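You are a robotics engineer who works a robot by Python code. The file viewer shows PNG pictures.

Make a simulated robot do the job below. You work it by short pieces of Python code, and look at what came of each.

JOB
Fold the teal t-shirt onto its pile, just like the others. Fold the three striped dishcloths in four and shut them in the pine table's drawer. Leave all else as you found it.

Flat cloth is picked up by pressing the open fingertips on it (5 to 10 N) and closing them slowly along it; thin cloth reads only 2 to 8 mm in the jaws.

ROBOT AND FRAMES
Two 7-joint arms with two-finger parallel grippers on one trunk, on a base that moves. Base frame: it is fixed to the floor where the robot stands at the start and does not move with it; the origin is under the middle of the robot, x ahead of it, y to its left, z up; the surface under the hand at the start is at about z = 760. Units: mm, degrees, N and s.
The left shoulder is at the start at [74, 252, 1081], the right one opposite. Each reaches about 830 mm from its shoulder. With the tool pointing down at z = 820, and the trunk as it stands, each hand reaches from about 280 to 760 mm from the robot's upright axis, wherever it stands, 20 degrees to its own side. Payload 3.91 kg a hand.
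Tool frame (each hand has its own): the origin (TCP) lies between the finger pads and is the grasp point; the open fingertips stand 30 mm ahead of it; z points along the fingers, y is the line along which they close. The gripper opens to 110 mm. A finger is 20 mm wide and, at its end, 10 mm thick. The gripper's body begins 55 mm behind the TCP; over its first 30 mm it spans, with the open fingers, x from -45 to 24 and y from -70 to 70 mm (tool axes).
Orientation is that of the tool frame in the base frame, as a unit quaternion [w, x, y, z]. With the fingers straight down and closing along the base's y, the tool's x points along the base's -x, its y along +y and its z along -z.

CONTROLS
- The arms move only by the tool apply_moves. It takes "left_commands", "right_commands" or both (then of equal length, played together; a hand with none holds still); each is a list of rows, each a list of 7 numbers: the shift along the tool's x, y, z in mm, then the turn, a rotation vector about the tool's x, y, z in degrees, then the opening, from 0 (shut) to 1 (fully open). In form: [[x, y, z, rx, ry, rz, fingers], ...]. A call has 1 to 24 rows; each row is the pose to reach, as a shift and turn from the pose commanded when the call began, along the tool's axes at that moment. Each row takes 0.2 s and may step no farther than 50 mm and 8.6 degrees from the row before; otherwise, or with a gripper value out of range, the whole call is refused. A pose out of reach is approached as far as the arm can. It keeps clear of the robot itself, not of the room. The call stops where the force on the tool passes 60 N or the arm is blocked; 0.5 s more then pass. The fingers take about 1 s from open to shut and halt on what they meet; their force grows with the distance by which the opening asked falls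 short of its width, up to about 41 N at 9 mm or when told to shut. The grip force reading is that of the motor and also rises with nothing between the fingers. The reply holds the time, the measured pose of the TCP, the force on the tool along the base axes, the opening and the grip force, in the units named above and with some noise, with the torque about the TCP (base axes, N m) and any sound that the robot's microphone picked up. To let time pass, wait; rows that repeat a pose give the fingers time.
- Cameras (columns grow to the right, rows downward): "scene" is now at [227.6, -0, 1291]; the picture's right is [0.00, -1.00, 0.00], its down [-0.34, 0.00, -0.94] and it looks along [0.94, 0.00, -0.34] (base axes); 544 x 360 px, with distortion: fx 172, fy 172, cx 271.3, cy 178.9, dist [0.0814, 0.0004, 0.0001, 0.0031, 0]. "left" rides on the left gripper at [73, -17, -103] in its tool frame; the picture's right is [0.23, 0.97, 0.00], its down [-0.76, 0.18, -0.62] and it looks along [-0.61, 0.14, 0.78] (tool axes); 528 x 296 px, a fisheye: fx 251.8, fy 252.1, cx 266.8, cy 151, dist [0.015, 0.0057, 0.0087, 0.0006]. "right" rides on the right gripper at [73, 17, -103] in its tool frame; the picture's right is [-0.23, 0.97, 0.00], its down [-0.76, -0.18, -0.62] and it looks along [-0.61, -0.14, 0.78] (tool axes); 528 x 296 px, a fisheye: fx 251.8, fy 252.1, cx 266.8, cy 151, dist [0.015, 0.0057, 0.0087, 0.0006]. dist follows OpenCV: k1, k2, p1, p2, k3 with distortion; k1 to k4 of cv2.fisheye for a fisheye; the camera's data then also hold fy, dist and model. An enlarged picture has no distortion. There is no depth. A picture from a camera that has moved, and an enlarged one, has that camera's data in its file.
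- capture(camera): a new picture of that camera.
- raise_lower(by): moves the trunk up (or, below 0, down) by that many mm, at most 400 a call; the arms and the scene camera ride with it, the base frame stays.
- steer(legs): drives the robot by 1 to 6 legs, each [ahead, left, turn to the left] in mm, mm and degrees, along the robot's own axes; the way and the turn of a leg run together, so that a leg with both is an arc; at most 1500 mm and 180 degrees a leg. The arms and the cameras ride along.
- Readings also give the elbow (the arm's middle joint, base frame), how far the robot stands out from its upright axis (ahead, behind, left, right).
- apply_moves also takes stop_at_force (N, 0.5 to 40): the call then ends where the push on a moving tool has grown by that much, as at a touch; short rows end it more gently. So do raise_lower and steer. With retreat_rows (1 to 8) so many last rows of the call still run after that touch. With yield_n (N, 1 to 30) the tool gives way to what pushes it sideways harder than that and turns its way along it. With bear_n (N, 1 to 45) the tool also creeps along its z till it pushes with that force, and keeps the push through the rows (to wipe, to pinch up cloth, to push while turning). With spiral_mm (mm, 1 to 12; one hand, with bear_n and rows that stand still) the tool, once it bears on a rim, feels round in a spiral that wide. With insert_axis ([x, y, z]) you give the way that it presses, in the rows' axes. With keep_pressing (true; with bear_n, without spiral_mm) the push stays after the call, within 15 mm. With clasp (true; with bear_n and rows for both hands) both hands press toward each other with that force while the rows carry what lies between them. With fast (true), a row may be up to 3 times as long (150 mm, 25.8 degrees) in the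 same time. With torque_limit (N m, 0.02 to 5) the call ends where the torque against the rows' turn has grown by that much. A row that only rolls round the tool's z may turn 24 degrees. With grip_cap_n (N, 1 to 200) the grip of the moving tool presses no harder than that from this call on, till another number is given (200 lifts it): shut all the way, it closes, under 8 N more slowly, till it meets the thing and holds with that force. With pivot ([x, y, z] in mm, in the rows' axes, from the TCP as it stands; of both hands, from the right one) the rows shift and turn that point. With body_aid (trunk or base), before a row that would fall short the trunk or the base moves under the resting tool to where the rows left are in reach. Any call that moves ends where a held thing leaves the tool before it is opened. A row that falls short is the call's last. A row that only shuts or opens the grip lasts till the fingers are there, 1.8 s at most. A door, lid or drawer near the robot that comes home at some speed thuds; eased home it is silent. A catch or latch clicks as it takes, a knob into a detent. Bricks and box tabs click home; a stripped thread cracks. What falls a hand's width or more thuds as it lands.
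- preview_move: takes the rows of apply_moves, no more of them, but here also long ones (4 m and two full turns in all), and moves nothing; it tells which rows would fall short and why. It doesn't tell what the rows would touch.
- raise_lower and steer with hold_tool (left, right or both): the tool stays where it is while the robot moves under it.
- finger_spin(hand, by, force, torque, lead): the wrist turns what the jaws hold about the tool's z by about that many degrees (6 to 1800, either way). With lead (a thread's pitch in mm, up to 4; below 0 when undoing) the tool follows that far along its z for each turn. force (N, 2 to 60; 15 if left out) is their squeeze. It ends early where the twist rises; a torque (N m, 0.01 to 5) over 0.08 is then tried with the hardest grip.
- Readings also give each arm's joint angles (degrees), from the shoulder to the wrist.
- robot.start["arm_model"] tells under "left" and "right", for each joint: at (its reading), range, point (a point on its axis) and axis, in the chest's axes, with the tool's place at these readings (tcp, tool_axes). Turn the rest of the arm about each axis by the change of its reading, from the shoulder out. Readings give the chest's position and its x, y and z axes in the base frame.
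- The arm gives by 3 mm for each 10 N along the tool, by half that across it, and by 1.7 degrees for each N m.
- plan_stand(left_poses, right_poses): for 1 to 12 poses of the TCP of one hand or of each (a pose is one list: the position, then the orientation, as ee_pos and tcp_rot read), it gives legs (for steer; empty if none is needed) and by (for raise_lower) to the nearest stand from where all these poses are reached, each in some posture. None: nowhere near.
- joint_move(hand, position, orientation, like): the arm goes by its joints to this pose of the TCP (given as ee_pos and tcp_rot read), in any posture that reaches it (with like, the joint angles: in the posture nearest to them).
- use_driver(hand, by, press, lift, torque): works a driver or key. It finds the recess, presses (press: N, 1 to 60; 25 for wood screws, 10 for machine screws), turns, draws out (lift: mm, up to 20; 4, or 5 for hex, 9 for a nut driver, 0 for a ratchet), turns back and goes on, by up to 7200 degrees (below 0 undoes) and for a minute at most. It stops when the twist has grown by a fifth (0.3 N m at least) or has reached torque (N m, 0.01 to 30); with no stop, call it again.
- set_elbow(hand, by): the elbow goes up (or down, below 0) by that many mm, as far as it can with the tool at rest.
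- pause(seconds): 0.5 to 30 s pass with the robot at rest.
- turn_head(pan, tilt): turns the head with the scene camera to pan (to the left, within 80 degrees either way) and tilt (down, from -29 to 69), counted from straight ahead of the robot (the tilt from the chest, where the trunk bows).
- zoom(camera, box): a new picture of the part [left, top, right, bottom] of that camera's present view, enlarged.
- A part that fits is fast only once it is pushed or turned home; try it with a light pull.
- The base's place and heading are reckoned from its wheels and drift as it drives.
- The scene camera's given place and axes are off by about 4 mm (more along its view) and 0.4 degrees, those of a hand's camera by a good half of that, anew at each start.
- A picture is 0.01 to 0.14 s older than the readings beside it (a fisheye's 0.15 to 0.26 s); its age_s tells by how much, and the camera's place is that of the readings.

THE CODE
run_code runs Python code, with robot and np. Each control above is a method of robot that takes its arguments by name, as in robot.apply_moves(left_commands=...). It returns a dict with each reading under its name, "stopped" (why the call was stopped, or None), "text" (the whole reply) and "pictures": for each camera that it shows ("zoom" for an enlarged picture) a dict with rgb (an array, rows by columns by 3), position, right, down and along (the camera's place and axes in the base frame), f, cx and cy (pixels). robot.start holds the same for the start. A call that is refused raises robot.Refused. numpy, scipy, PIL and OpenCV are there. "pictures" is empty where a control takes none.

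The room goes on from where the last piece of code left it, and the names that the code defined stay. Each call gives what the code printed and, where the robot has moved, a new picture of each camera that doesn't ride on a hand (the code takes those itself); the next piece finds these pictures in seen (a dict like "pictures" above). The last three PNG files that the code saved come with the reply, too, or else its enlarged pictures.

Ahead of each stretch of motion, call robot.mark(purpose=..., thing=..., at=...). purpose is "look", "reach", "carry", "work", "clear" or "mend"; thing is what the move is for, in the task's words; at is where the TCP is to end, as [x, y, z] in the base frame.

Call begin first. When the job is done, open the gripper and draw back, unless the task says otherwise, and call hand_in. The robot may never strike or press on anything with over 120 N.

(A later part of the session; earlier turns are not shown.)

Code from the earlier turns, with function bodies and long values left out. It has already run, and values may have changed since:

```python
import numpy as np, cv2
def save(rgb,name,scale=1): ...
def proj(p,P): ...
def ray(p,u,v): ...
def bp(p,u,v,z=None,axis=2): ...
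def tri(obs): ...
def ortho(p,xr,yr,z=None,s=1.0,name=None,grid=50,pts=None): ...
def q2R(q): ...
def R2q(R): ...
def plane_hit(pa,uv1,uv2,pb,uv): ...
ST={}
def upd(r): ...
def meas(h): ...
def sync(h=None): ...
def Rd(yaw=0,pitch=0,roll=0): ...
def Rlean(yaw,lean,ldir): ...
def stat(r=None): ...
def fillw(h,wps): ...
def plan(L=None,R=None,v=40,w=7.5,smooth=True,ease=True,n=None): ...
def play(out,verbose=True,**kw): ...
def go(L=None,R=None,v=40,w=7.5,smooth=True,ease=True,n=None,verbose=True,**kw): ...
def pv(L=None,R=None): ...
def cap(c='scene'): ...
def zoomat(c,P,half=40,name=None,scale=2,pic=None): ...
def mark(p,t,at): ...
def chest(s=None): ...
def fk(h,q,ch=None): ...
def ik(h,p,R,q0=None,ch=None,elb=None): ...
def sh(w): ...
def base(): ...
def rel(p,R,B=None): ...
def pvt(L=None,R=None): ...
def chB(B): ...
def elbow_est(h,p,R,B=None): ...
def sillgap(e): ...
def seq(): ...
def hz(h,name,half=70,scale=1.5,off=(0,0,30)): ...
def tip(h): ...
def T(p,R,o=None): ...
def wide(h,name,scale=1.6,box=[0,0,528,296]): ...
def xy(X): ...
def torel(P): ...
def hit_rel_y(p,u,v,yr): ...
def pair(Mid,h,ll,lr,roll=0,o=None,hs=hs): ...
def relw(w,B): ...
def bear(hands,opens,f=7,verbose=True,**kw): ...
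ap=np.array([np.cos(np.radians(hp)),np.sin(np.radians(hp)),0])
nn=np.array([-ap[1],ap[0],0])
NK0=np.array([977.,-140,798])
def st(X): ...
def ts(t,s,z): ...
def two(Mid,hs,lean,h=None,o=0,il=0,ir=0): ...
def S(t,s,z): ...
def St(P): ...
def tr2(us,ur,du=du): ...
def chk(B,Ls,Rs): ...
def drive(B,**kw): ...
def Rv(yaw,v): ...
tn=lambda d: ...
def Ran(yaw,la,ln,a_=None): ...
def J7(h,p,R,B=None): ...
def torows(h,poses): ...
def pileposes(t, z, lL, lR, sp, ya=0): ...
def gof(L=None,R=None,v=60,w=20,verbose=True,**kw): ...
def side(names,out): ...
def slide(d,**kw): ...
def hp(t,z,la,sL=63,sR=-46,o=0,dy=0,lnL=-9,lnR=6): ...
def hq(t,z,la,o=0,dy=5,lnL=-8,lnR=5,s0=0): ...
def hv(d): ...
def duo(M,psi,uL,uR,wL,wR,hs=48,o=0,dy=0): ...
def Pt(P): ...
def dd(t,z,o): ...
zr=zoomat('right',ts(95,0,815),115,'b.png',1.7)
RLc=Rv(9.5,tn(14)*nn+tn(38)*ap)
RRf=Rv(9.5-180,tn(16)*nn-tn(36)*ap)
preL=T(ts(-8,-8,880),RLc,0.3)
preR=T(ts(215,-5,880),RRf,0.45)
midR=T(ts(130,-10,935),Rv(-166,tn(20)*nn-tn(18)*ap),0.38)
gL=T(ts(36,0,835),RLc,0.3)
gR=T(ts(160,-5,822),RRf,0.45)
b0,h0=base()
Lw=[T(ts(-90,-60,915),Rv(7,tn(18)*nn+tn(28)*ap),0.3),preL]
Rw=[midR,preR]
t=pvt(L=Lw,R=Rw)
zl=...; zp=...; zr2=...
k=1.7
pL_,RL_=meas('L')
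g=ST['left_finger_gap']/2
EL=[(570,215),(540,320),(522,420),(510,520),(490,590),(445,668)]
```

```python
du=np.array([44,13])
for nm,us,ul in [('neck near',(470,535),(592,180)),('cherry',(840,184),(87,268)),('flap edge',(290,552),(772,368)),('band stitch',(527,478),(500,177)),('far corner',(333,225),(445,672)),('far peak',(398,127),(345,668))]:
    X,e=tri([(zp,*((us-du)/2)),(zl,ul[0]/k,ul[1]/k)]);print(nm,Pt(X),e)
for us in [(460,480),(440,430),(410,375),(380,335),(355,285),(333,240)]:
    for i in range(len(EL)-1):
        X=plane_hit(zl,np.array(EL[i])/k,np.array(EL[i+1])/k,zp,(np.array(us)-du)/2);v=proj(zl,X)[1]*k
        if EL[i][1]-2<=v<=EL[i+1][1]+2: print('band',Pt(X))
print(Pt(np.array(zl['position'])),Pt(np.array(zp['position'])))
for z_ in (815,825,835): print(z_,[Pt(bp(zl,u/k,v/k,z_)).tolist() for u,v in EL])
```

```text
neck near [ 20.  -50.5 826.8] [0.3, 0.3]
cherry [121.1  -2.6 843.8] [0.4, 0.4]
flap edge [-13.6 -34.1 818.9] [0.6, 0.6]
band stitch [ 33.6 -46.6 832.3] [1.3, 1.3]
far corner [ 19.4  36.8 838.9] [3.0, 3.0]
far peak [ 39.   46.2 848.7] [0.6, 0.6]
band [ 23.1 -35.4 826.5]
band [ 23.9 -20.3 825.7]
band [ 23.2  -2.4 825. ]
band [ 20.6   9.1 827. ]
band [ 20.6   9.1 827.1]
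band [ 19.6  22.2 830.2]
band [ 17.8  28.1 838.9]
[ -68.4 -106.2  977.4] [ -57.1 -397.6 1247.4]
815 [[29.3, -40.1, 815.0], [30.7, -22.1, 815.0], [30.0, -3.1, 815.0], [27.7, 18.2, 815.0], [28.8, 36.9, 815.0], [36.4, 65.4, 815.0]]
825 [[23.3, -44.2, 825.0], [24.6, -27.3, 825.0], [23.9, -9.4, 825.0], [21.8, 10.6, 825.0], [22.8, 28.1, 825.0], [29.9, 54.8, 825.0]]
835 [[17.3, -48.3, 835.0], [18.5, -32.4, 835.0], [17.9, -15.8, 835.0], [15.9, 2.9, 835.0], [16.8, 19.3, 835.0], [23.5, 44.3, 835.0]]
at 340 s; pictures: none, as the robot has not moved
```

```python
G=ts(36,-8,828);zt=RLc.apply([0,0,1])
mark('mend','t-shirt collar band',T(G,RLc)[0])
go(L=[T(G-28*zt,RLc,0.31),T(G,RLc,0.31)],v=14,stop_at_force=5)
print(Pt(tip('L')))
hz('L','a.png',60,1.7);zoomat('scene',ts(35,-10,825),24,'c.png',2)
```

```text
L [ 966.2 -161.9  849.4] z [ 0.29 -0.56 -0.77] y [-0.06  0.8  -0.6 ] F [-0.4, 0.7, 0.4] gap 33.9 0.1 elb [814.1, 237.1, 1025.9] J [108, 37, -89, 100, 67, -47, 91]
R [1004.5 -368.4  900.8] z [ 0.13  0.61 -0.78] y [ 0.21 -0.79 -0.58] F [-0.9, -0.2, -0.6] gap 49.8 0.1 elb [675.1, -527.0, 1061.0] J [116, 21, -86, 48, -58, 73, -1]
t 342.8 base [371.2, -100.5, -13.8] out [780.0, 310.0, 490.0, 410.0] trunk [-350.0, 165.0] chest [427.8, -113.4, 1094.9] head [0.0, 51.9]
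[ 36.  -8. 828.]
at 345 s; pictures: scene, a.png, c.png
```

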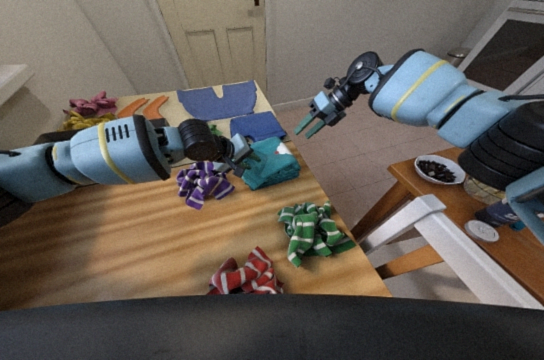

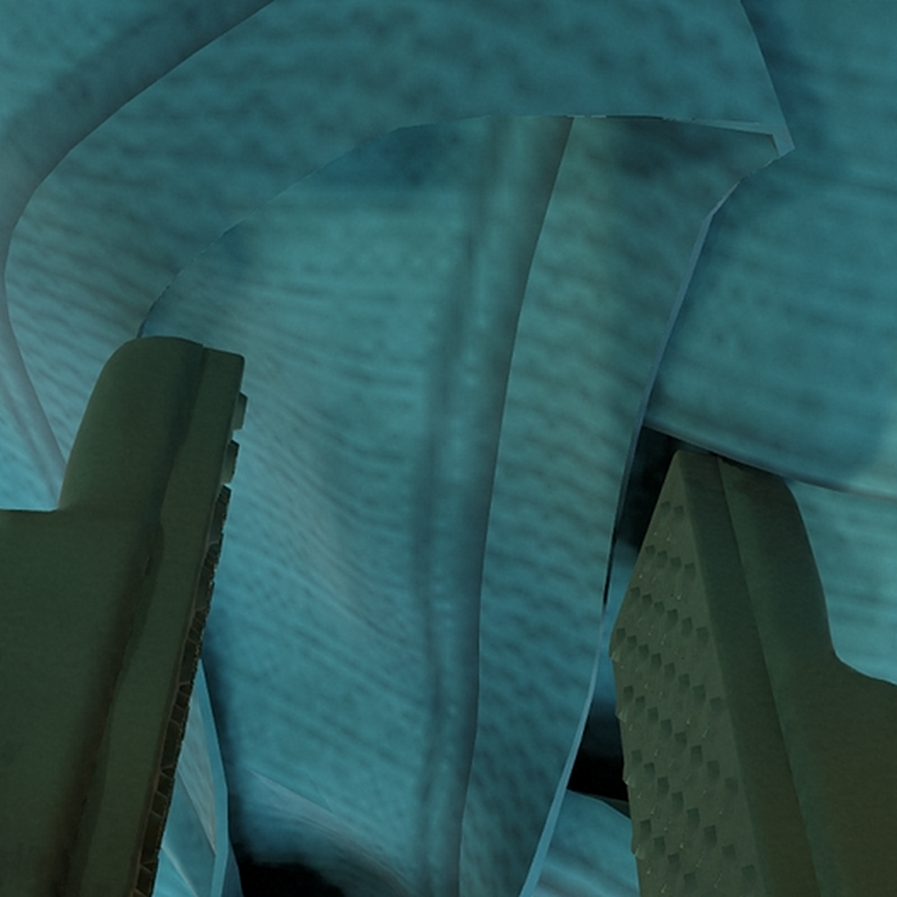

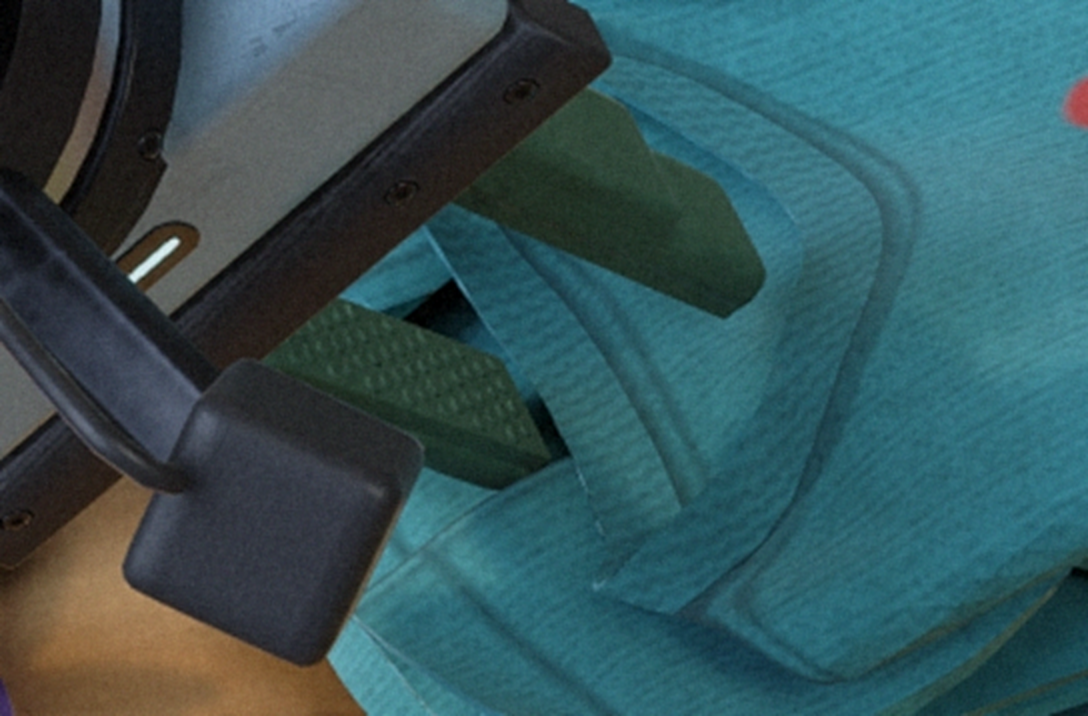

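```python
p0=tip('L')
play({'L':[T(p0+3*ap+2*nn+[0,0,-1],RLc,0.28),T(p0+4*ap+3*nn+[0,0,-2.5],RLc,0.22),T(p0+4*ap+3*nn+[0,0,-3],RLc,0.15),T(p0+3*ap+3*nn+[0,0,-3],RLc,0.08)]+[T(p0+3*ap+3*nn+[0,0,-3],RLc,0)]*3})
hz('L','a.png',60,1.7);zoomat('scene',ts(35,-10,825),24,'c.png',2)
```

```text
L [ 970.1 -165.1  845.6] z [ 0.29 -0.56 -0.77] y [-0.06  0.79 -0.6 ] F [0.1, 0.2, 0.0] gap 2.1 26.4 elb [815.1, 231.8, 1023.9] J [108, 36, -88, 99, 67, -47, 90]
R [1004.5 -368.4  901. ] z [ 0.13  0.61 -0.78] y [ 0.21 -0.79 -0.58] F [-0.7, -0.2, -0.9] gap 49.8 0.0 elb [675.1, -527.0, 1061.0] J [116, 21, -86, 48, -58, 73, -1]
t 347.9 base [371.2, -100.5, -13.8] out [780.0, 310.0, 490.0, 410.0] trunk [-350.0, 165.0] chest [427.9, -113.4, 1095.0] head [0.0, 51.9]
at 348 s; pictures: scene, a.png, c.png
```

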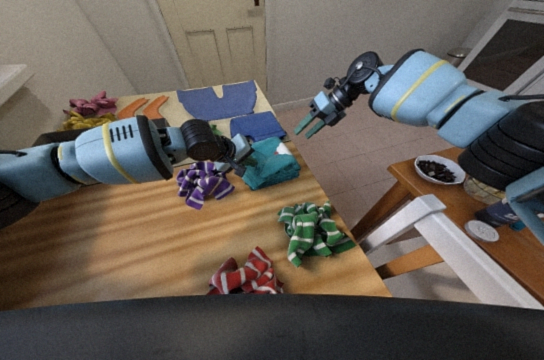

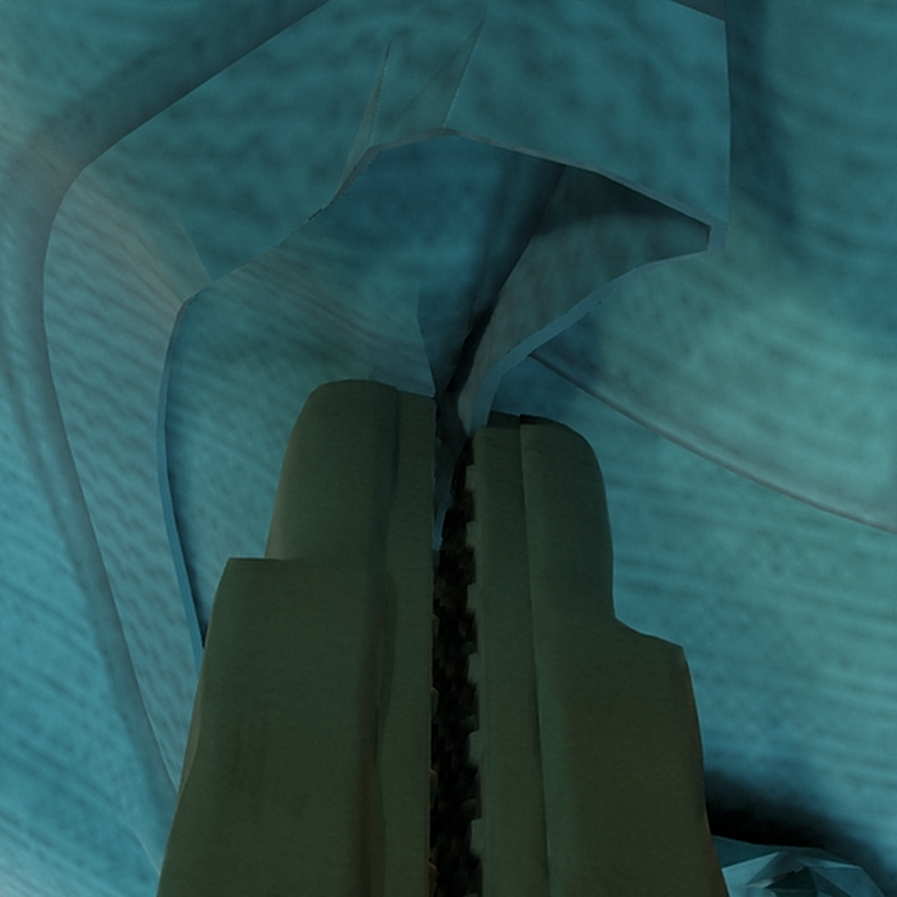

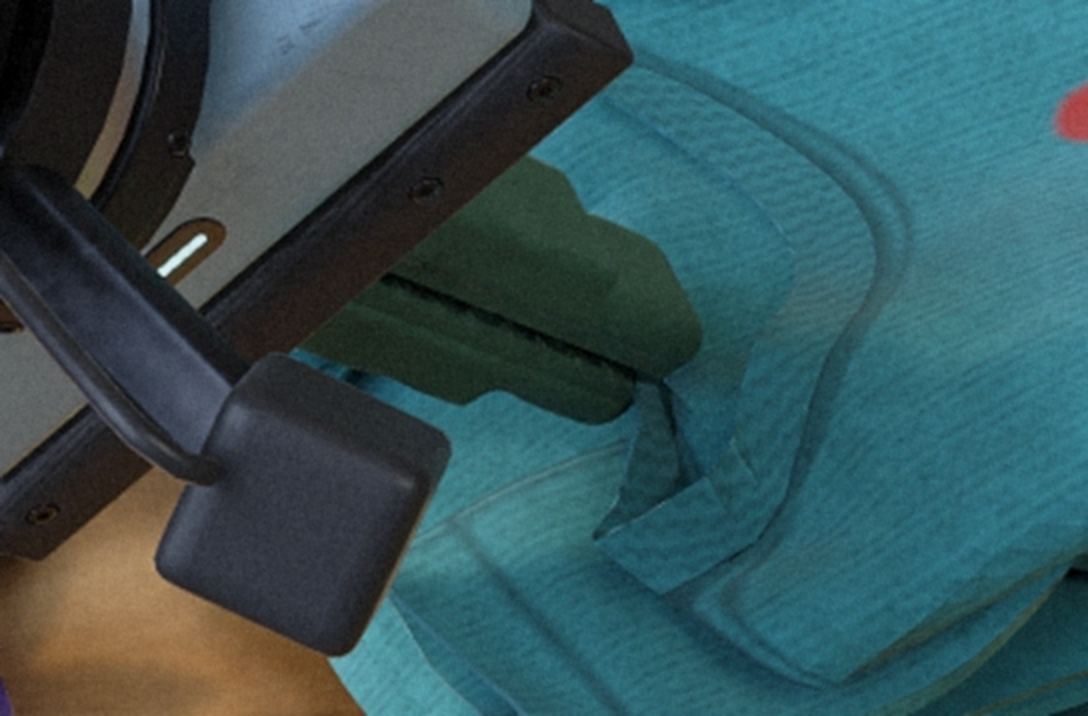

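```python
go(L=[T(ts(30,-5,838),RLc,0),T(ts(16,-5,842),RLc,0),T(ts(5,-5,838),RLc,0)],v=8)
zp=zoomat('scene',ts(95,0,815),40,'c.png',2);zr3=zoomat('right',ts(140,0,825),110,'b.png',1.7);hz('L','a.png',110,1.7)
```

```text
L [ 964.3 -131.4  858.7] z [ 0.29 -0.56 -0.77] y [-0.06  0.79 -0.6 ] F [-0.2, -0.2, 0.4] gap 2.1 25.7 elb [804.1, 265.0, 1030.0] J [108, 42, -87, 104, 69, -48, 89]
R [1004.5 -368.5  901. ] z [ 0.13  0.61 -0.78] y [ 0.21 -0.79 -0.58] F [-1.0, -0.2, -0.9] gap 49.8 0.2 elb [675.1, -527.0, 1061.0] J [116, 21, -86, 48, -58, 73, -1]
t 349.7 base [371.2, -100.5, -13.8] out [780.0, 310.0, 520.0, 410.0] trunk [-350.0, 165.0] chest [427.9, -113.4, 1095.0] head [0.0, 51.9]
at 350 s; pictures: scene, c.png, b.png, a.png
```

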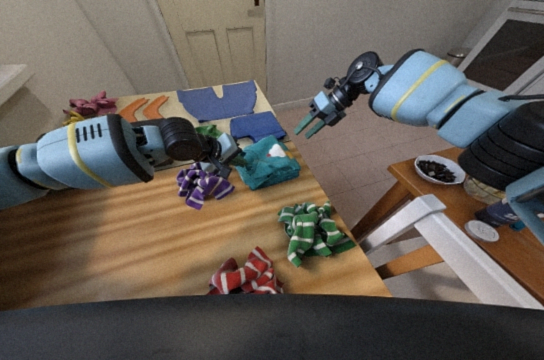

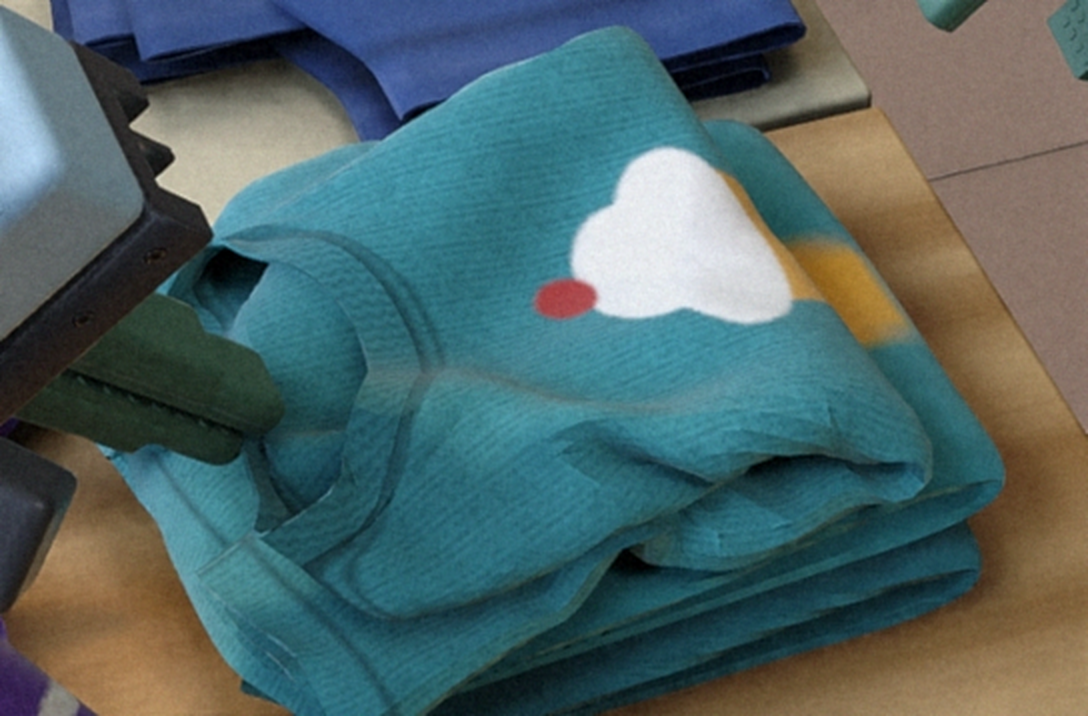

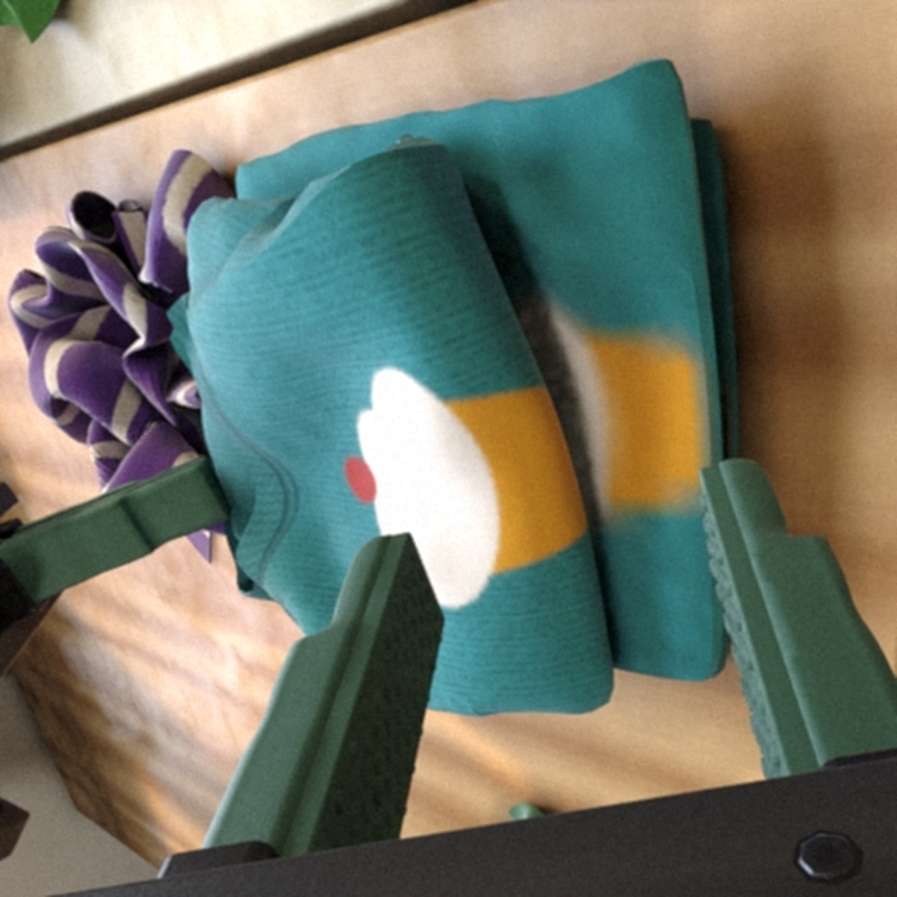

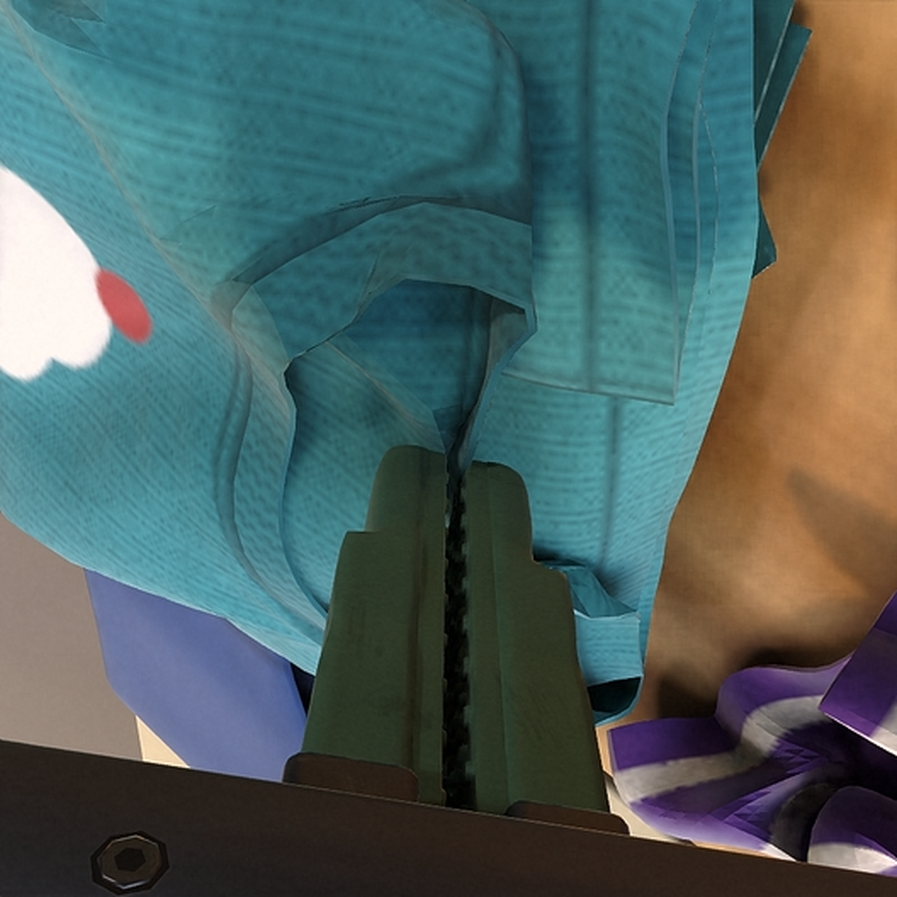

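```python
k=1.7
for nm,us,ur in [('cherry',(566,299),(361,480)),('white/yellow far',(720,172),(440,398)),('white/yellow near',(792,298),(492,572)),('near low corner',(925,492),(610,702)),('pile yellow near',(878,345),(612,518))]:
    X,e=tri([(zp,us[0]/2,us[1]/2),(zr3,ur[0]/k,ur[1]/k)]);print(nm,Pt(X),e)
X,e=tri([(zp,566/2,299/2),(zr3,361/k,480/k)])
for z_ in (805,812): print([Pt(bp(zr3,u/k,v/k,z_)).tolist() for u,v in [(465,185),(540,385),(585,530),(610,690)]])
print(Pt(np.array(zr3['position'])))
for t_ in (140,150,160): 
    o,d=ray(zr3,470/k,480/k);l=(t_-(o-NK0)@ap)/(d@ap);print(Pt(o+l*d))
```

```text
cherry [100.5  -3.6 836.5] [1.1, 1.1]
white/yellow far [151.5  18.1 844.2] [2.5, 2.5]
white/yellow near [151.  -27.4 838.9] [1.5, 1.5]
near low corner [164.  -77.7 812.7] [2.0, 2.0]
pile yellow near [175.9 -22.6 811. ] [6.0, 6.0]
[[131.9, 67.2, 805.0], [147.1, 16.2, 805.0], [155.8, -24.8, 805.0], [156.6, -77.1, 805.0]]
[[138.6, 66.2, 812.0], [153.2, 17.1, 812.0], [161.6, -22.4, 812.0], [162.4, -72.7, 812.0]]
[308.2  39.3 989.1]
[140.   -3.6 831.4]
[150.   -1.1 840.8]
[160.    1.5 850.1]
at 350 s; pictures: none, as the robot has not moved
```

```python
RRf=Rv(14.5-180,tn(14)*nn-tn(48)*ap)
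G=ts(145,10,829);zt=RRf.apply([0,0,1])
W=[T(G-36*zt+[0,0,4],RRf,0.38),T(G,RRf,0.38)]
t=pvt(R=W);print(t)
for w in W+[T(G+35*ap-[0,0,8],RRf,0)]: q,ep,ea,el=ik('R',w[0],w[1]);print(q.round(),el.round())
```

```text
every row is in reach
[111.  12. -81.  33. -52.  79. -14.] [ 693. -479. 1031.]
[108.   9. -82.  32. -53.  76. -15.] [ 697. -461. 1017.]
[109.   2. -81.  11. -52.  85. -26.] [ 708. -423. 1022.]
at 350 s; pictures: scene
```

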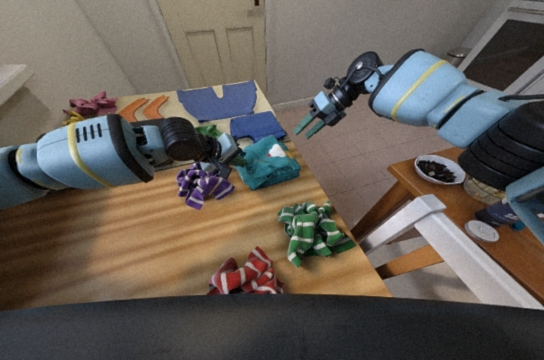

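```python
RRf=Rv(13-180,tn(24)*nn-tn(48)*ap)
G=ts(145,10,830);zt=RRf.apply([0,0,1])
W=[T(G-36*zt+[0,0,4],RRf,0.38),T(G,RRf,0.38)]
mark('mend','t-shirt fold end',W[-1][0])
go(R=W[:1],v=30,verbose=False);print(ST['right_elbow'])
go(R=W[1:],v=14,stop_at_force=5)
print(Pt(tip('R')))
hz('R','a.png',70,1.7);zoomat('scene',ts(140,0,825),28,'c.png',2)
```

```text
[667.1, -529.1, 1021.1]
L [ 964.5 -131.3  858.6] z [ 0.29 -0.56 -0.77] y [-0.06  0.79 -0.6 ] F [-0.3, 0.0, 0.3] gap 2.1 25.8 elb [804.1, 265.0, 1030.0] J [108, 42, -87, 104, 69, -48, 89]
R [1006.6 -301.6  847.3] z [ 0.16  0.75 -0.64] y [ 0.29 -0.66 -0.69] F [-1.1, -0.3, -0.9] gap 42.9 0.1 elb [676.0, -508.0, 1007.1] J [106, 17, -81, 49, -55, 63, -9]
t 353.4 base [371.2, -100.5, -13.8] out [760.0, 310.0, 520.0, 400.0] trunk [-350.0, 165.0] chest [428.0, -113.4, 1095.0] head [0.0, 51.9]
[145.  10. 830.]
at 356 s; pictures: scene, a.png, c.png
```

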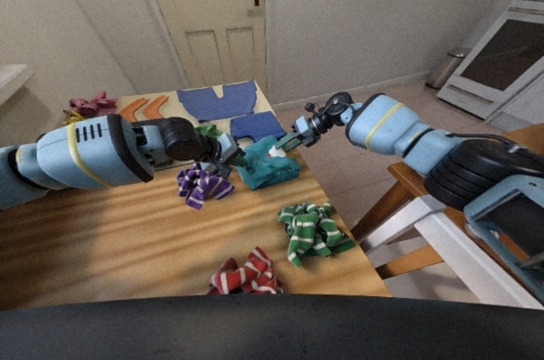

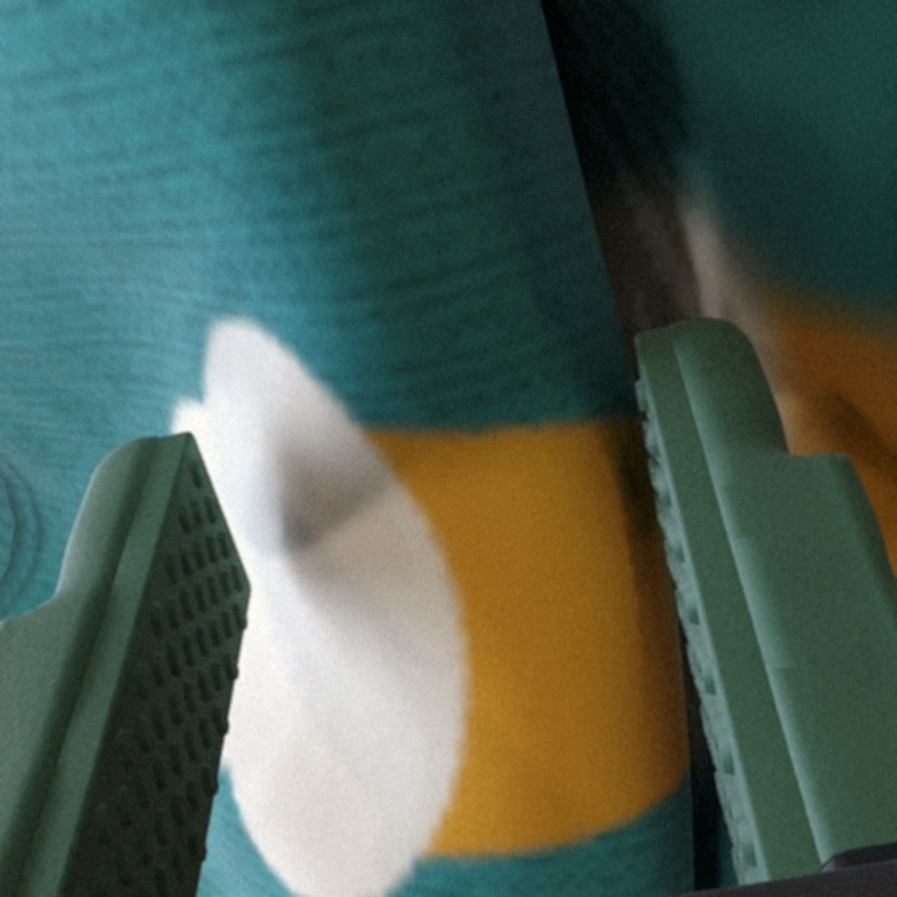

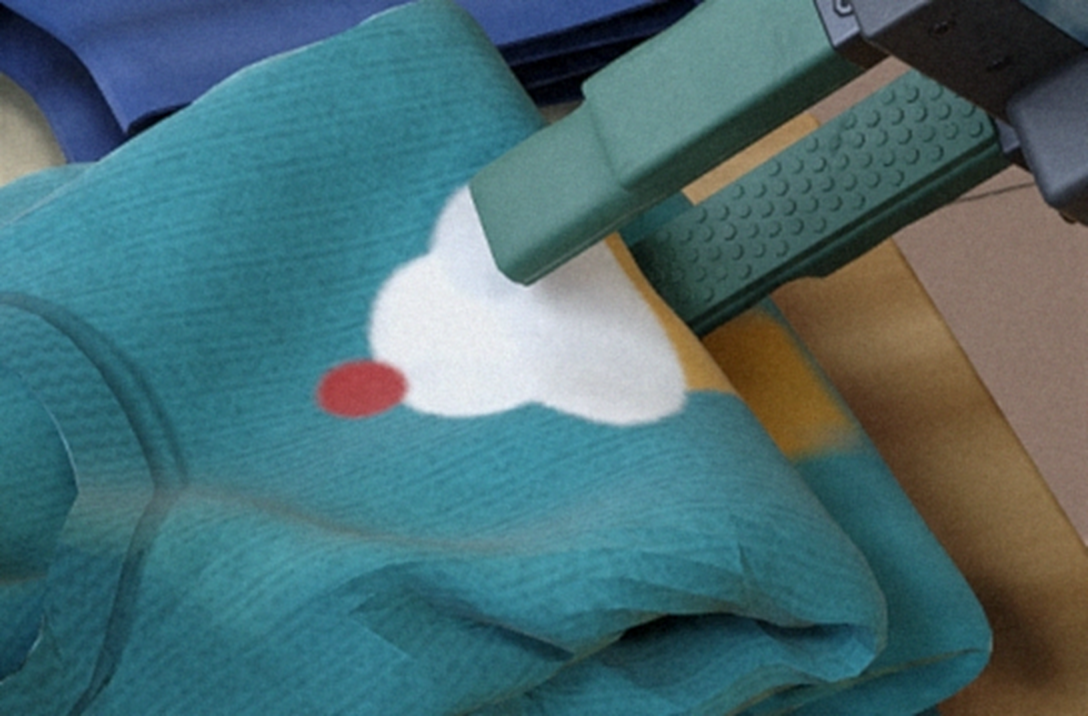

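```python
p0=tip('R')
play({'R':[T(p0-dt*ap+[0,0,dz],RRf,o) for o,dz,dt in [(.36,-3,3),(.30,-6,5),(.23,-8,5),(.16,-10,4),(.08,-11,3),(0,-12,2),(0,-12,2),(0,-12,2)]]},stop_at_force=8)
print(Pt(tip('R')))
hz('R','a.png',90,1.7);zoomat('scene',ts(100,0,820),40,'c.png',2)
```

```text
L [ 964.4 -131.5  858.6] z [ 0.29 -0.56 -0.77] y [-0.06  0.79 -0.6 ] F [0.1, -0.4, 0.2] gap 2.1 26.2 elb [804.1, 265.0, 1030.0] J [108, 42, -87, 104, 69, -48, 89]
R [1005.7 -298.6  835.6] z [ 0.16  0.75 -0.64] y [ 0.29 -0.66 -0.7 ] F [-1.2, 0.3, 0.3] gap 8.7 4.6 elb [675.1, -505.1, 1001.0] J [105, 17, -81, 48, -55, 62, -10]
t 361.4 base [371.2, -100.5, -13.8] out [760.0, 310.0, 520.0, 400.0] trunk [-350.0, 165.0] chest [427.8, -113.4, 1095.0] head [0.0, 51.9]
[143.  10. 818.]
at 362 s; pictures: scene, a.png, c.png
```

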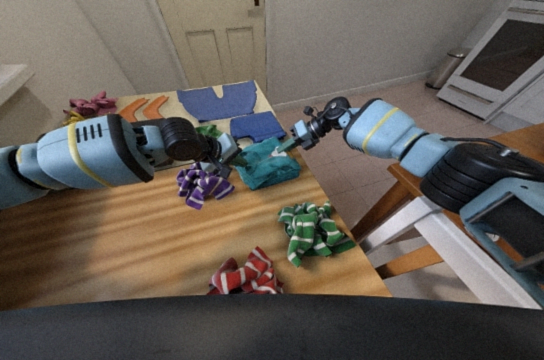

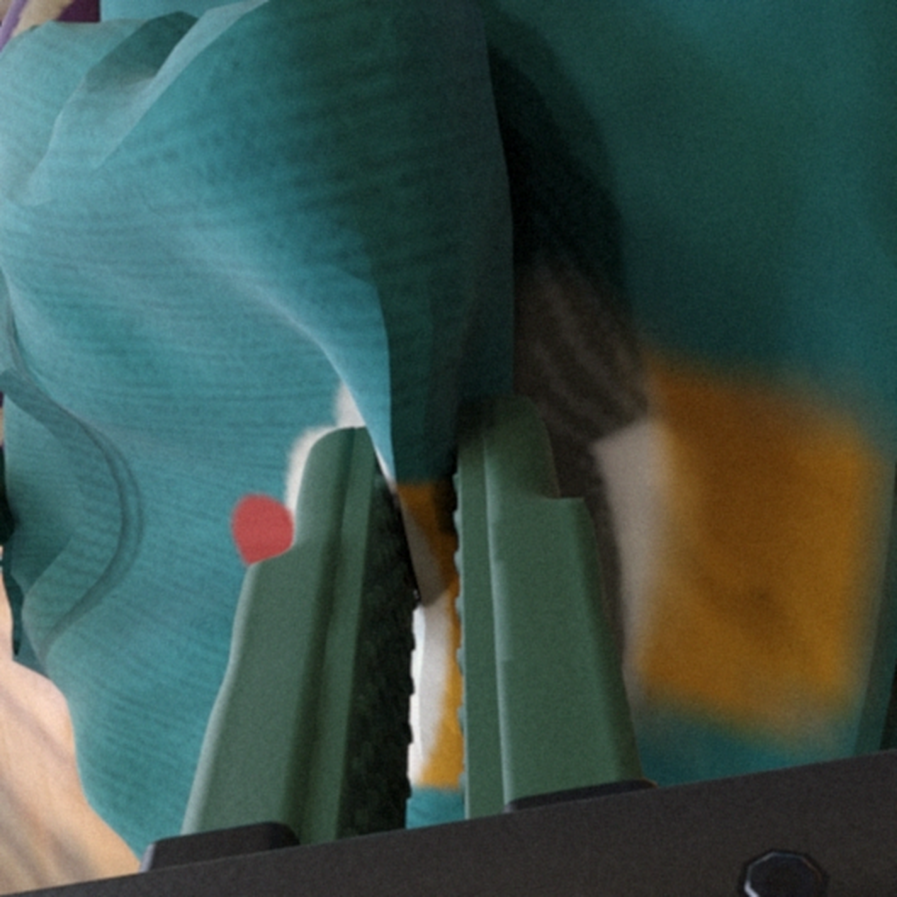

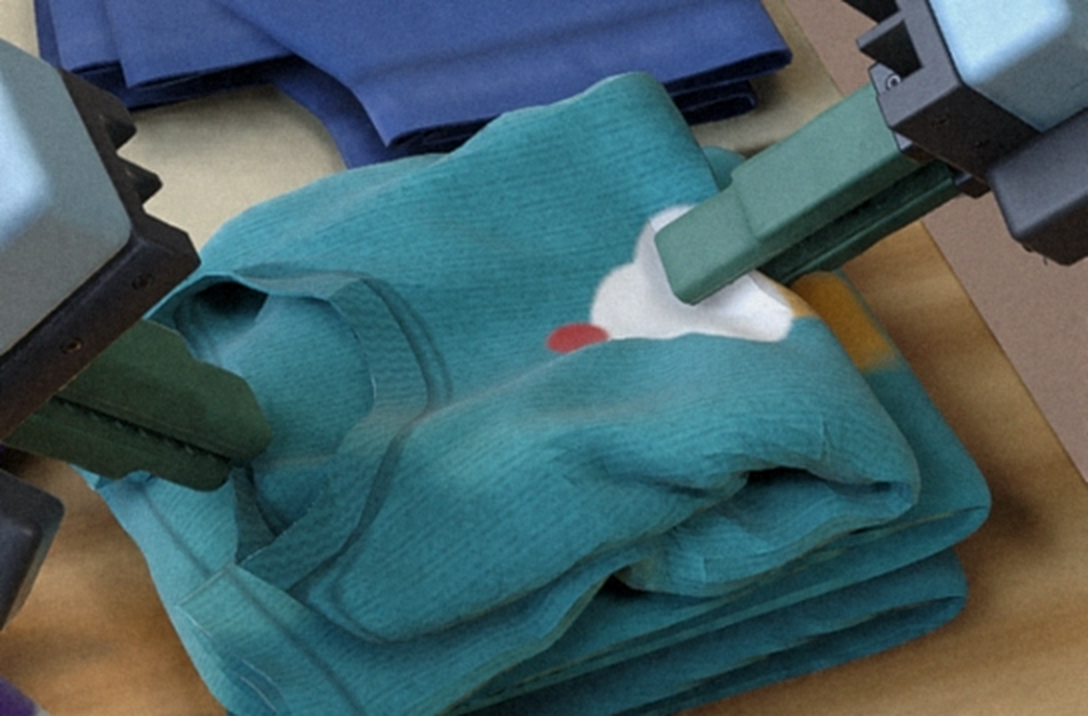

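```python
go(L=[T(ts(12,-5,838),RLc,0),T(ts(30,-5,833),RLc,0)],R=[T(ts(158,10,822),RRf,0),T(ts(177,10,818),RRf,0)],v=8,stop_at_force=8)
print(Pt(tip('L')),Pt(tip('R')))
hz('R','b.png',110,1.7);hz('L','a.png',110,1.7);zp=zoomat('scene',ts(100,0,820),40,'c.png',2)
```

```text
L [ 969.1 -155.8  853.9] z [ 0.29 -0.56 -0.77] y [-0.06  0.79 -0.6 ] F [0.1, 0.3, 0.2] gap 1.8 25.2 elb [813.1, 242.1, 1027.8] J [108, 38, -88, 100, 68, -48, 90]
R [1011.9 -332.1  835.2] z [ 0.16  0.75 -0.64] y [ 0.29 -0.66 -0.7 ] F [-1.3, 0.3, -0.8] gap 8.7 4.3 elb [677.1, -503.9, 1003.0] J [105, 16, -79, 41, -54, 67, -15]
t 363.8 base [371.2, -100.5, -13.8] out [780.0, 310.0, 500.0, 390.0] trunk [-350.0, 165.0] chest [427.9, -113.4, 1095.7] head [0.0, 51.9]
[ 30.  -5. 833.] [177.  10. 818.]
at 364 s; pictures: scene, b.png, a.png, c.png
```

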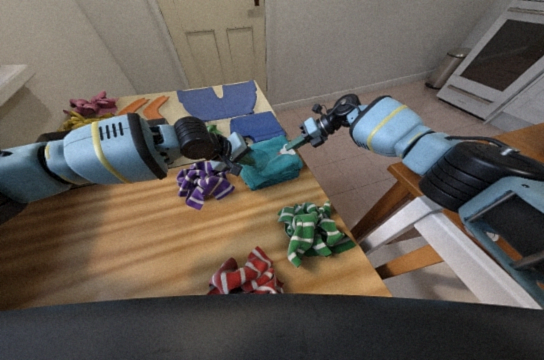

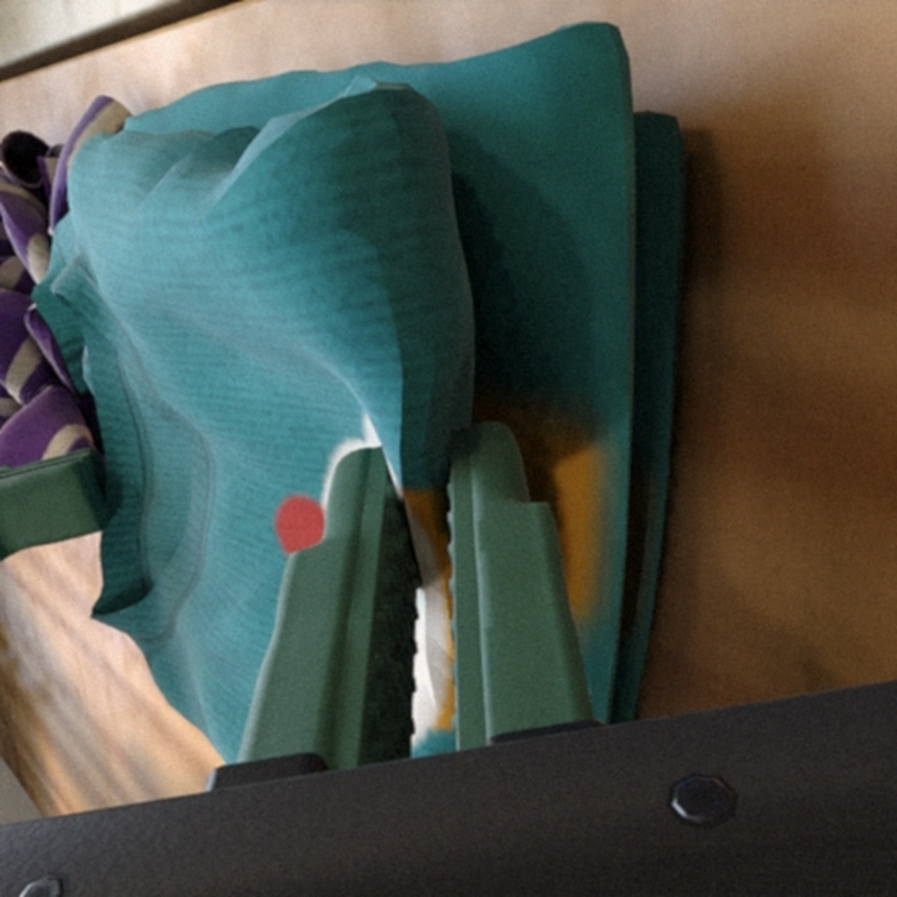

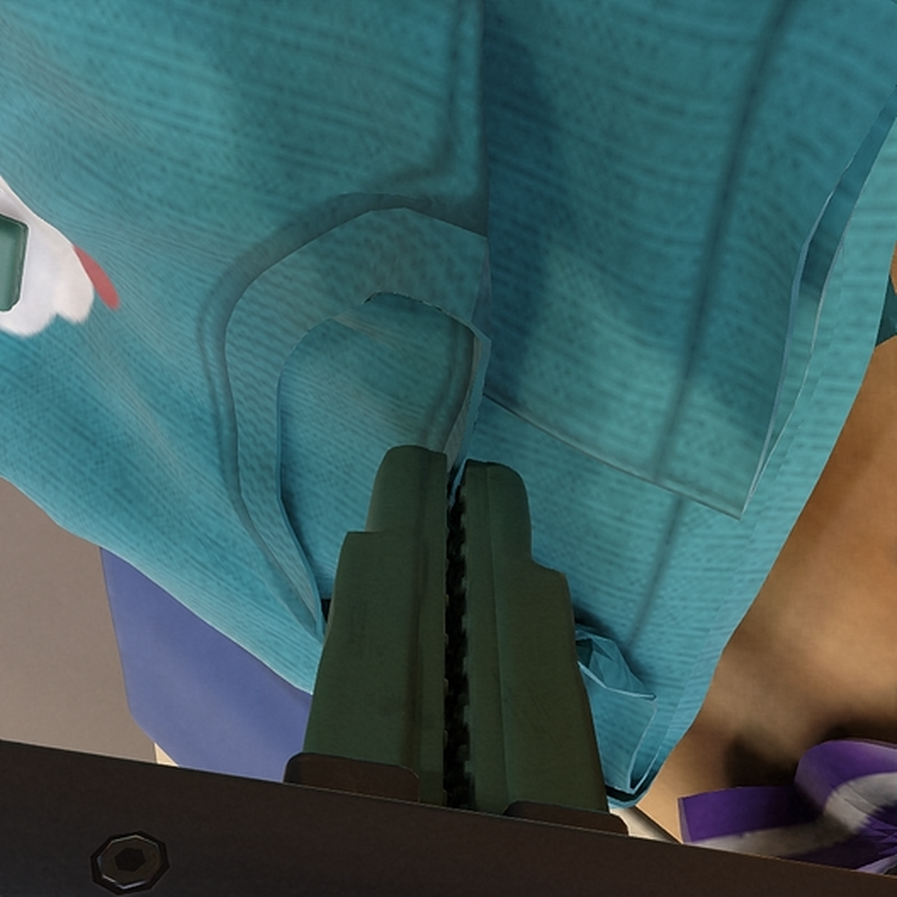

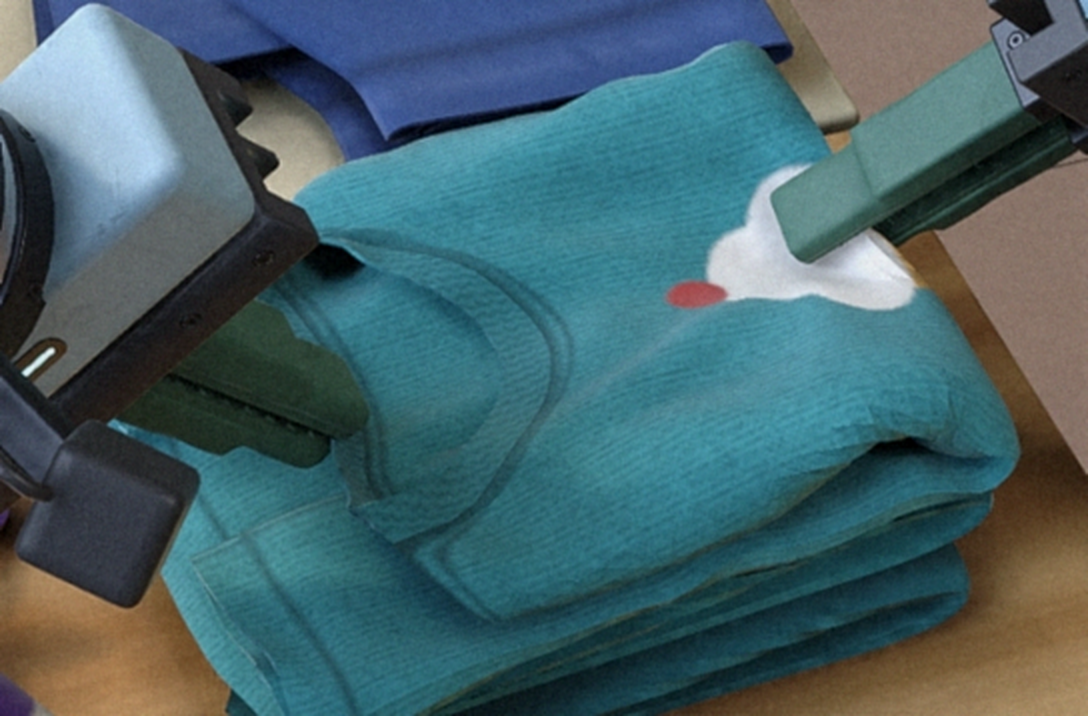

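```python
go(L=[T(ts(46,-5,833),RLc,0)],R=[T(ts(191,10,817),RRf,0)],v=8,stop_at_force=8,verbose=False)
zl0=hz('L','a0.png',110,1.1)
pR=tip('R');pL=tip('L')
play({'R':[T(pR,RRf,0.12),T(pR+[0,0,2],RRf,0.18),T(pR+[0,0,3],RRf,0.2)]},verbose=False)
go(L=[T(ts(32,-5,840),RLc,0),T(ts(9,-5,836),RLc,0)],v=8)
hz('R','b.png',110,1.7);zl1=hz('L','a.png',110,1.1);side(['a0.png','a.png'],'d.png');zp=zoomat('scene',ts(100,0,820),40,'c.png',2)
```

```text
L [ 964.8 -134.9  856.9] z [ 0.29 -0.56 -0.77] y [-0.06  0.79 -0.6 ] F [-0.1, -0.2, 0.2] gap 1.8 25.1 elb [805.9, 261.0, 1032.1] J [109, 42, -88, 103, 69, -47, 89]
R [1014.  -346.4  837. ] z [ 0.16  0.75 -0.64] y [ 0.29 -0.66 -0.7 ] F [-1.0, 0.0, -0.9] gap 21.9 0.2 elb [678.0, -502.0, 1004.8] J [105, 16, -79, 38, -53, 69, -17]
t 368.8 base [371.2, -100.5, -13.8] out [780.0, 310.0, 520.0, 390.0] trunk [-350.0, 165.0] chest [427.9, -113.4, 1095.8] head [0.0, 51.9]
at 373 s; pictures: scene, a.png, d.png, c.png
```

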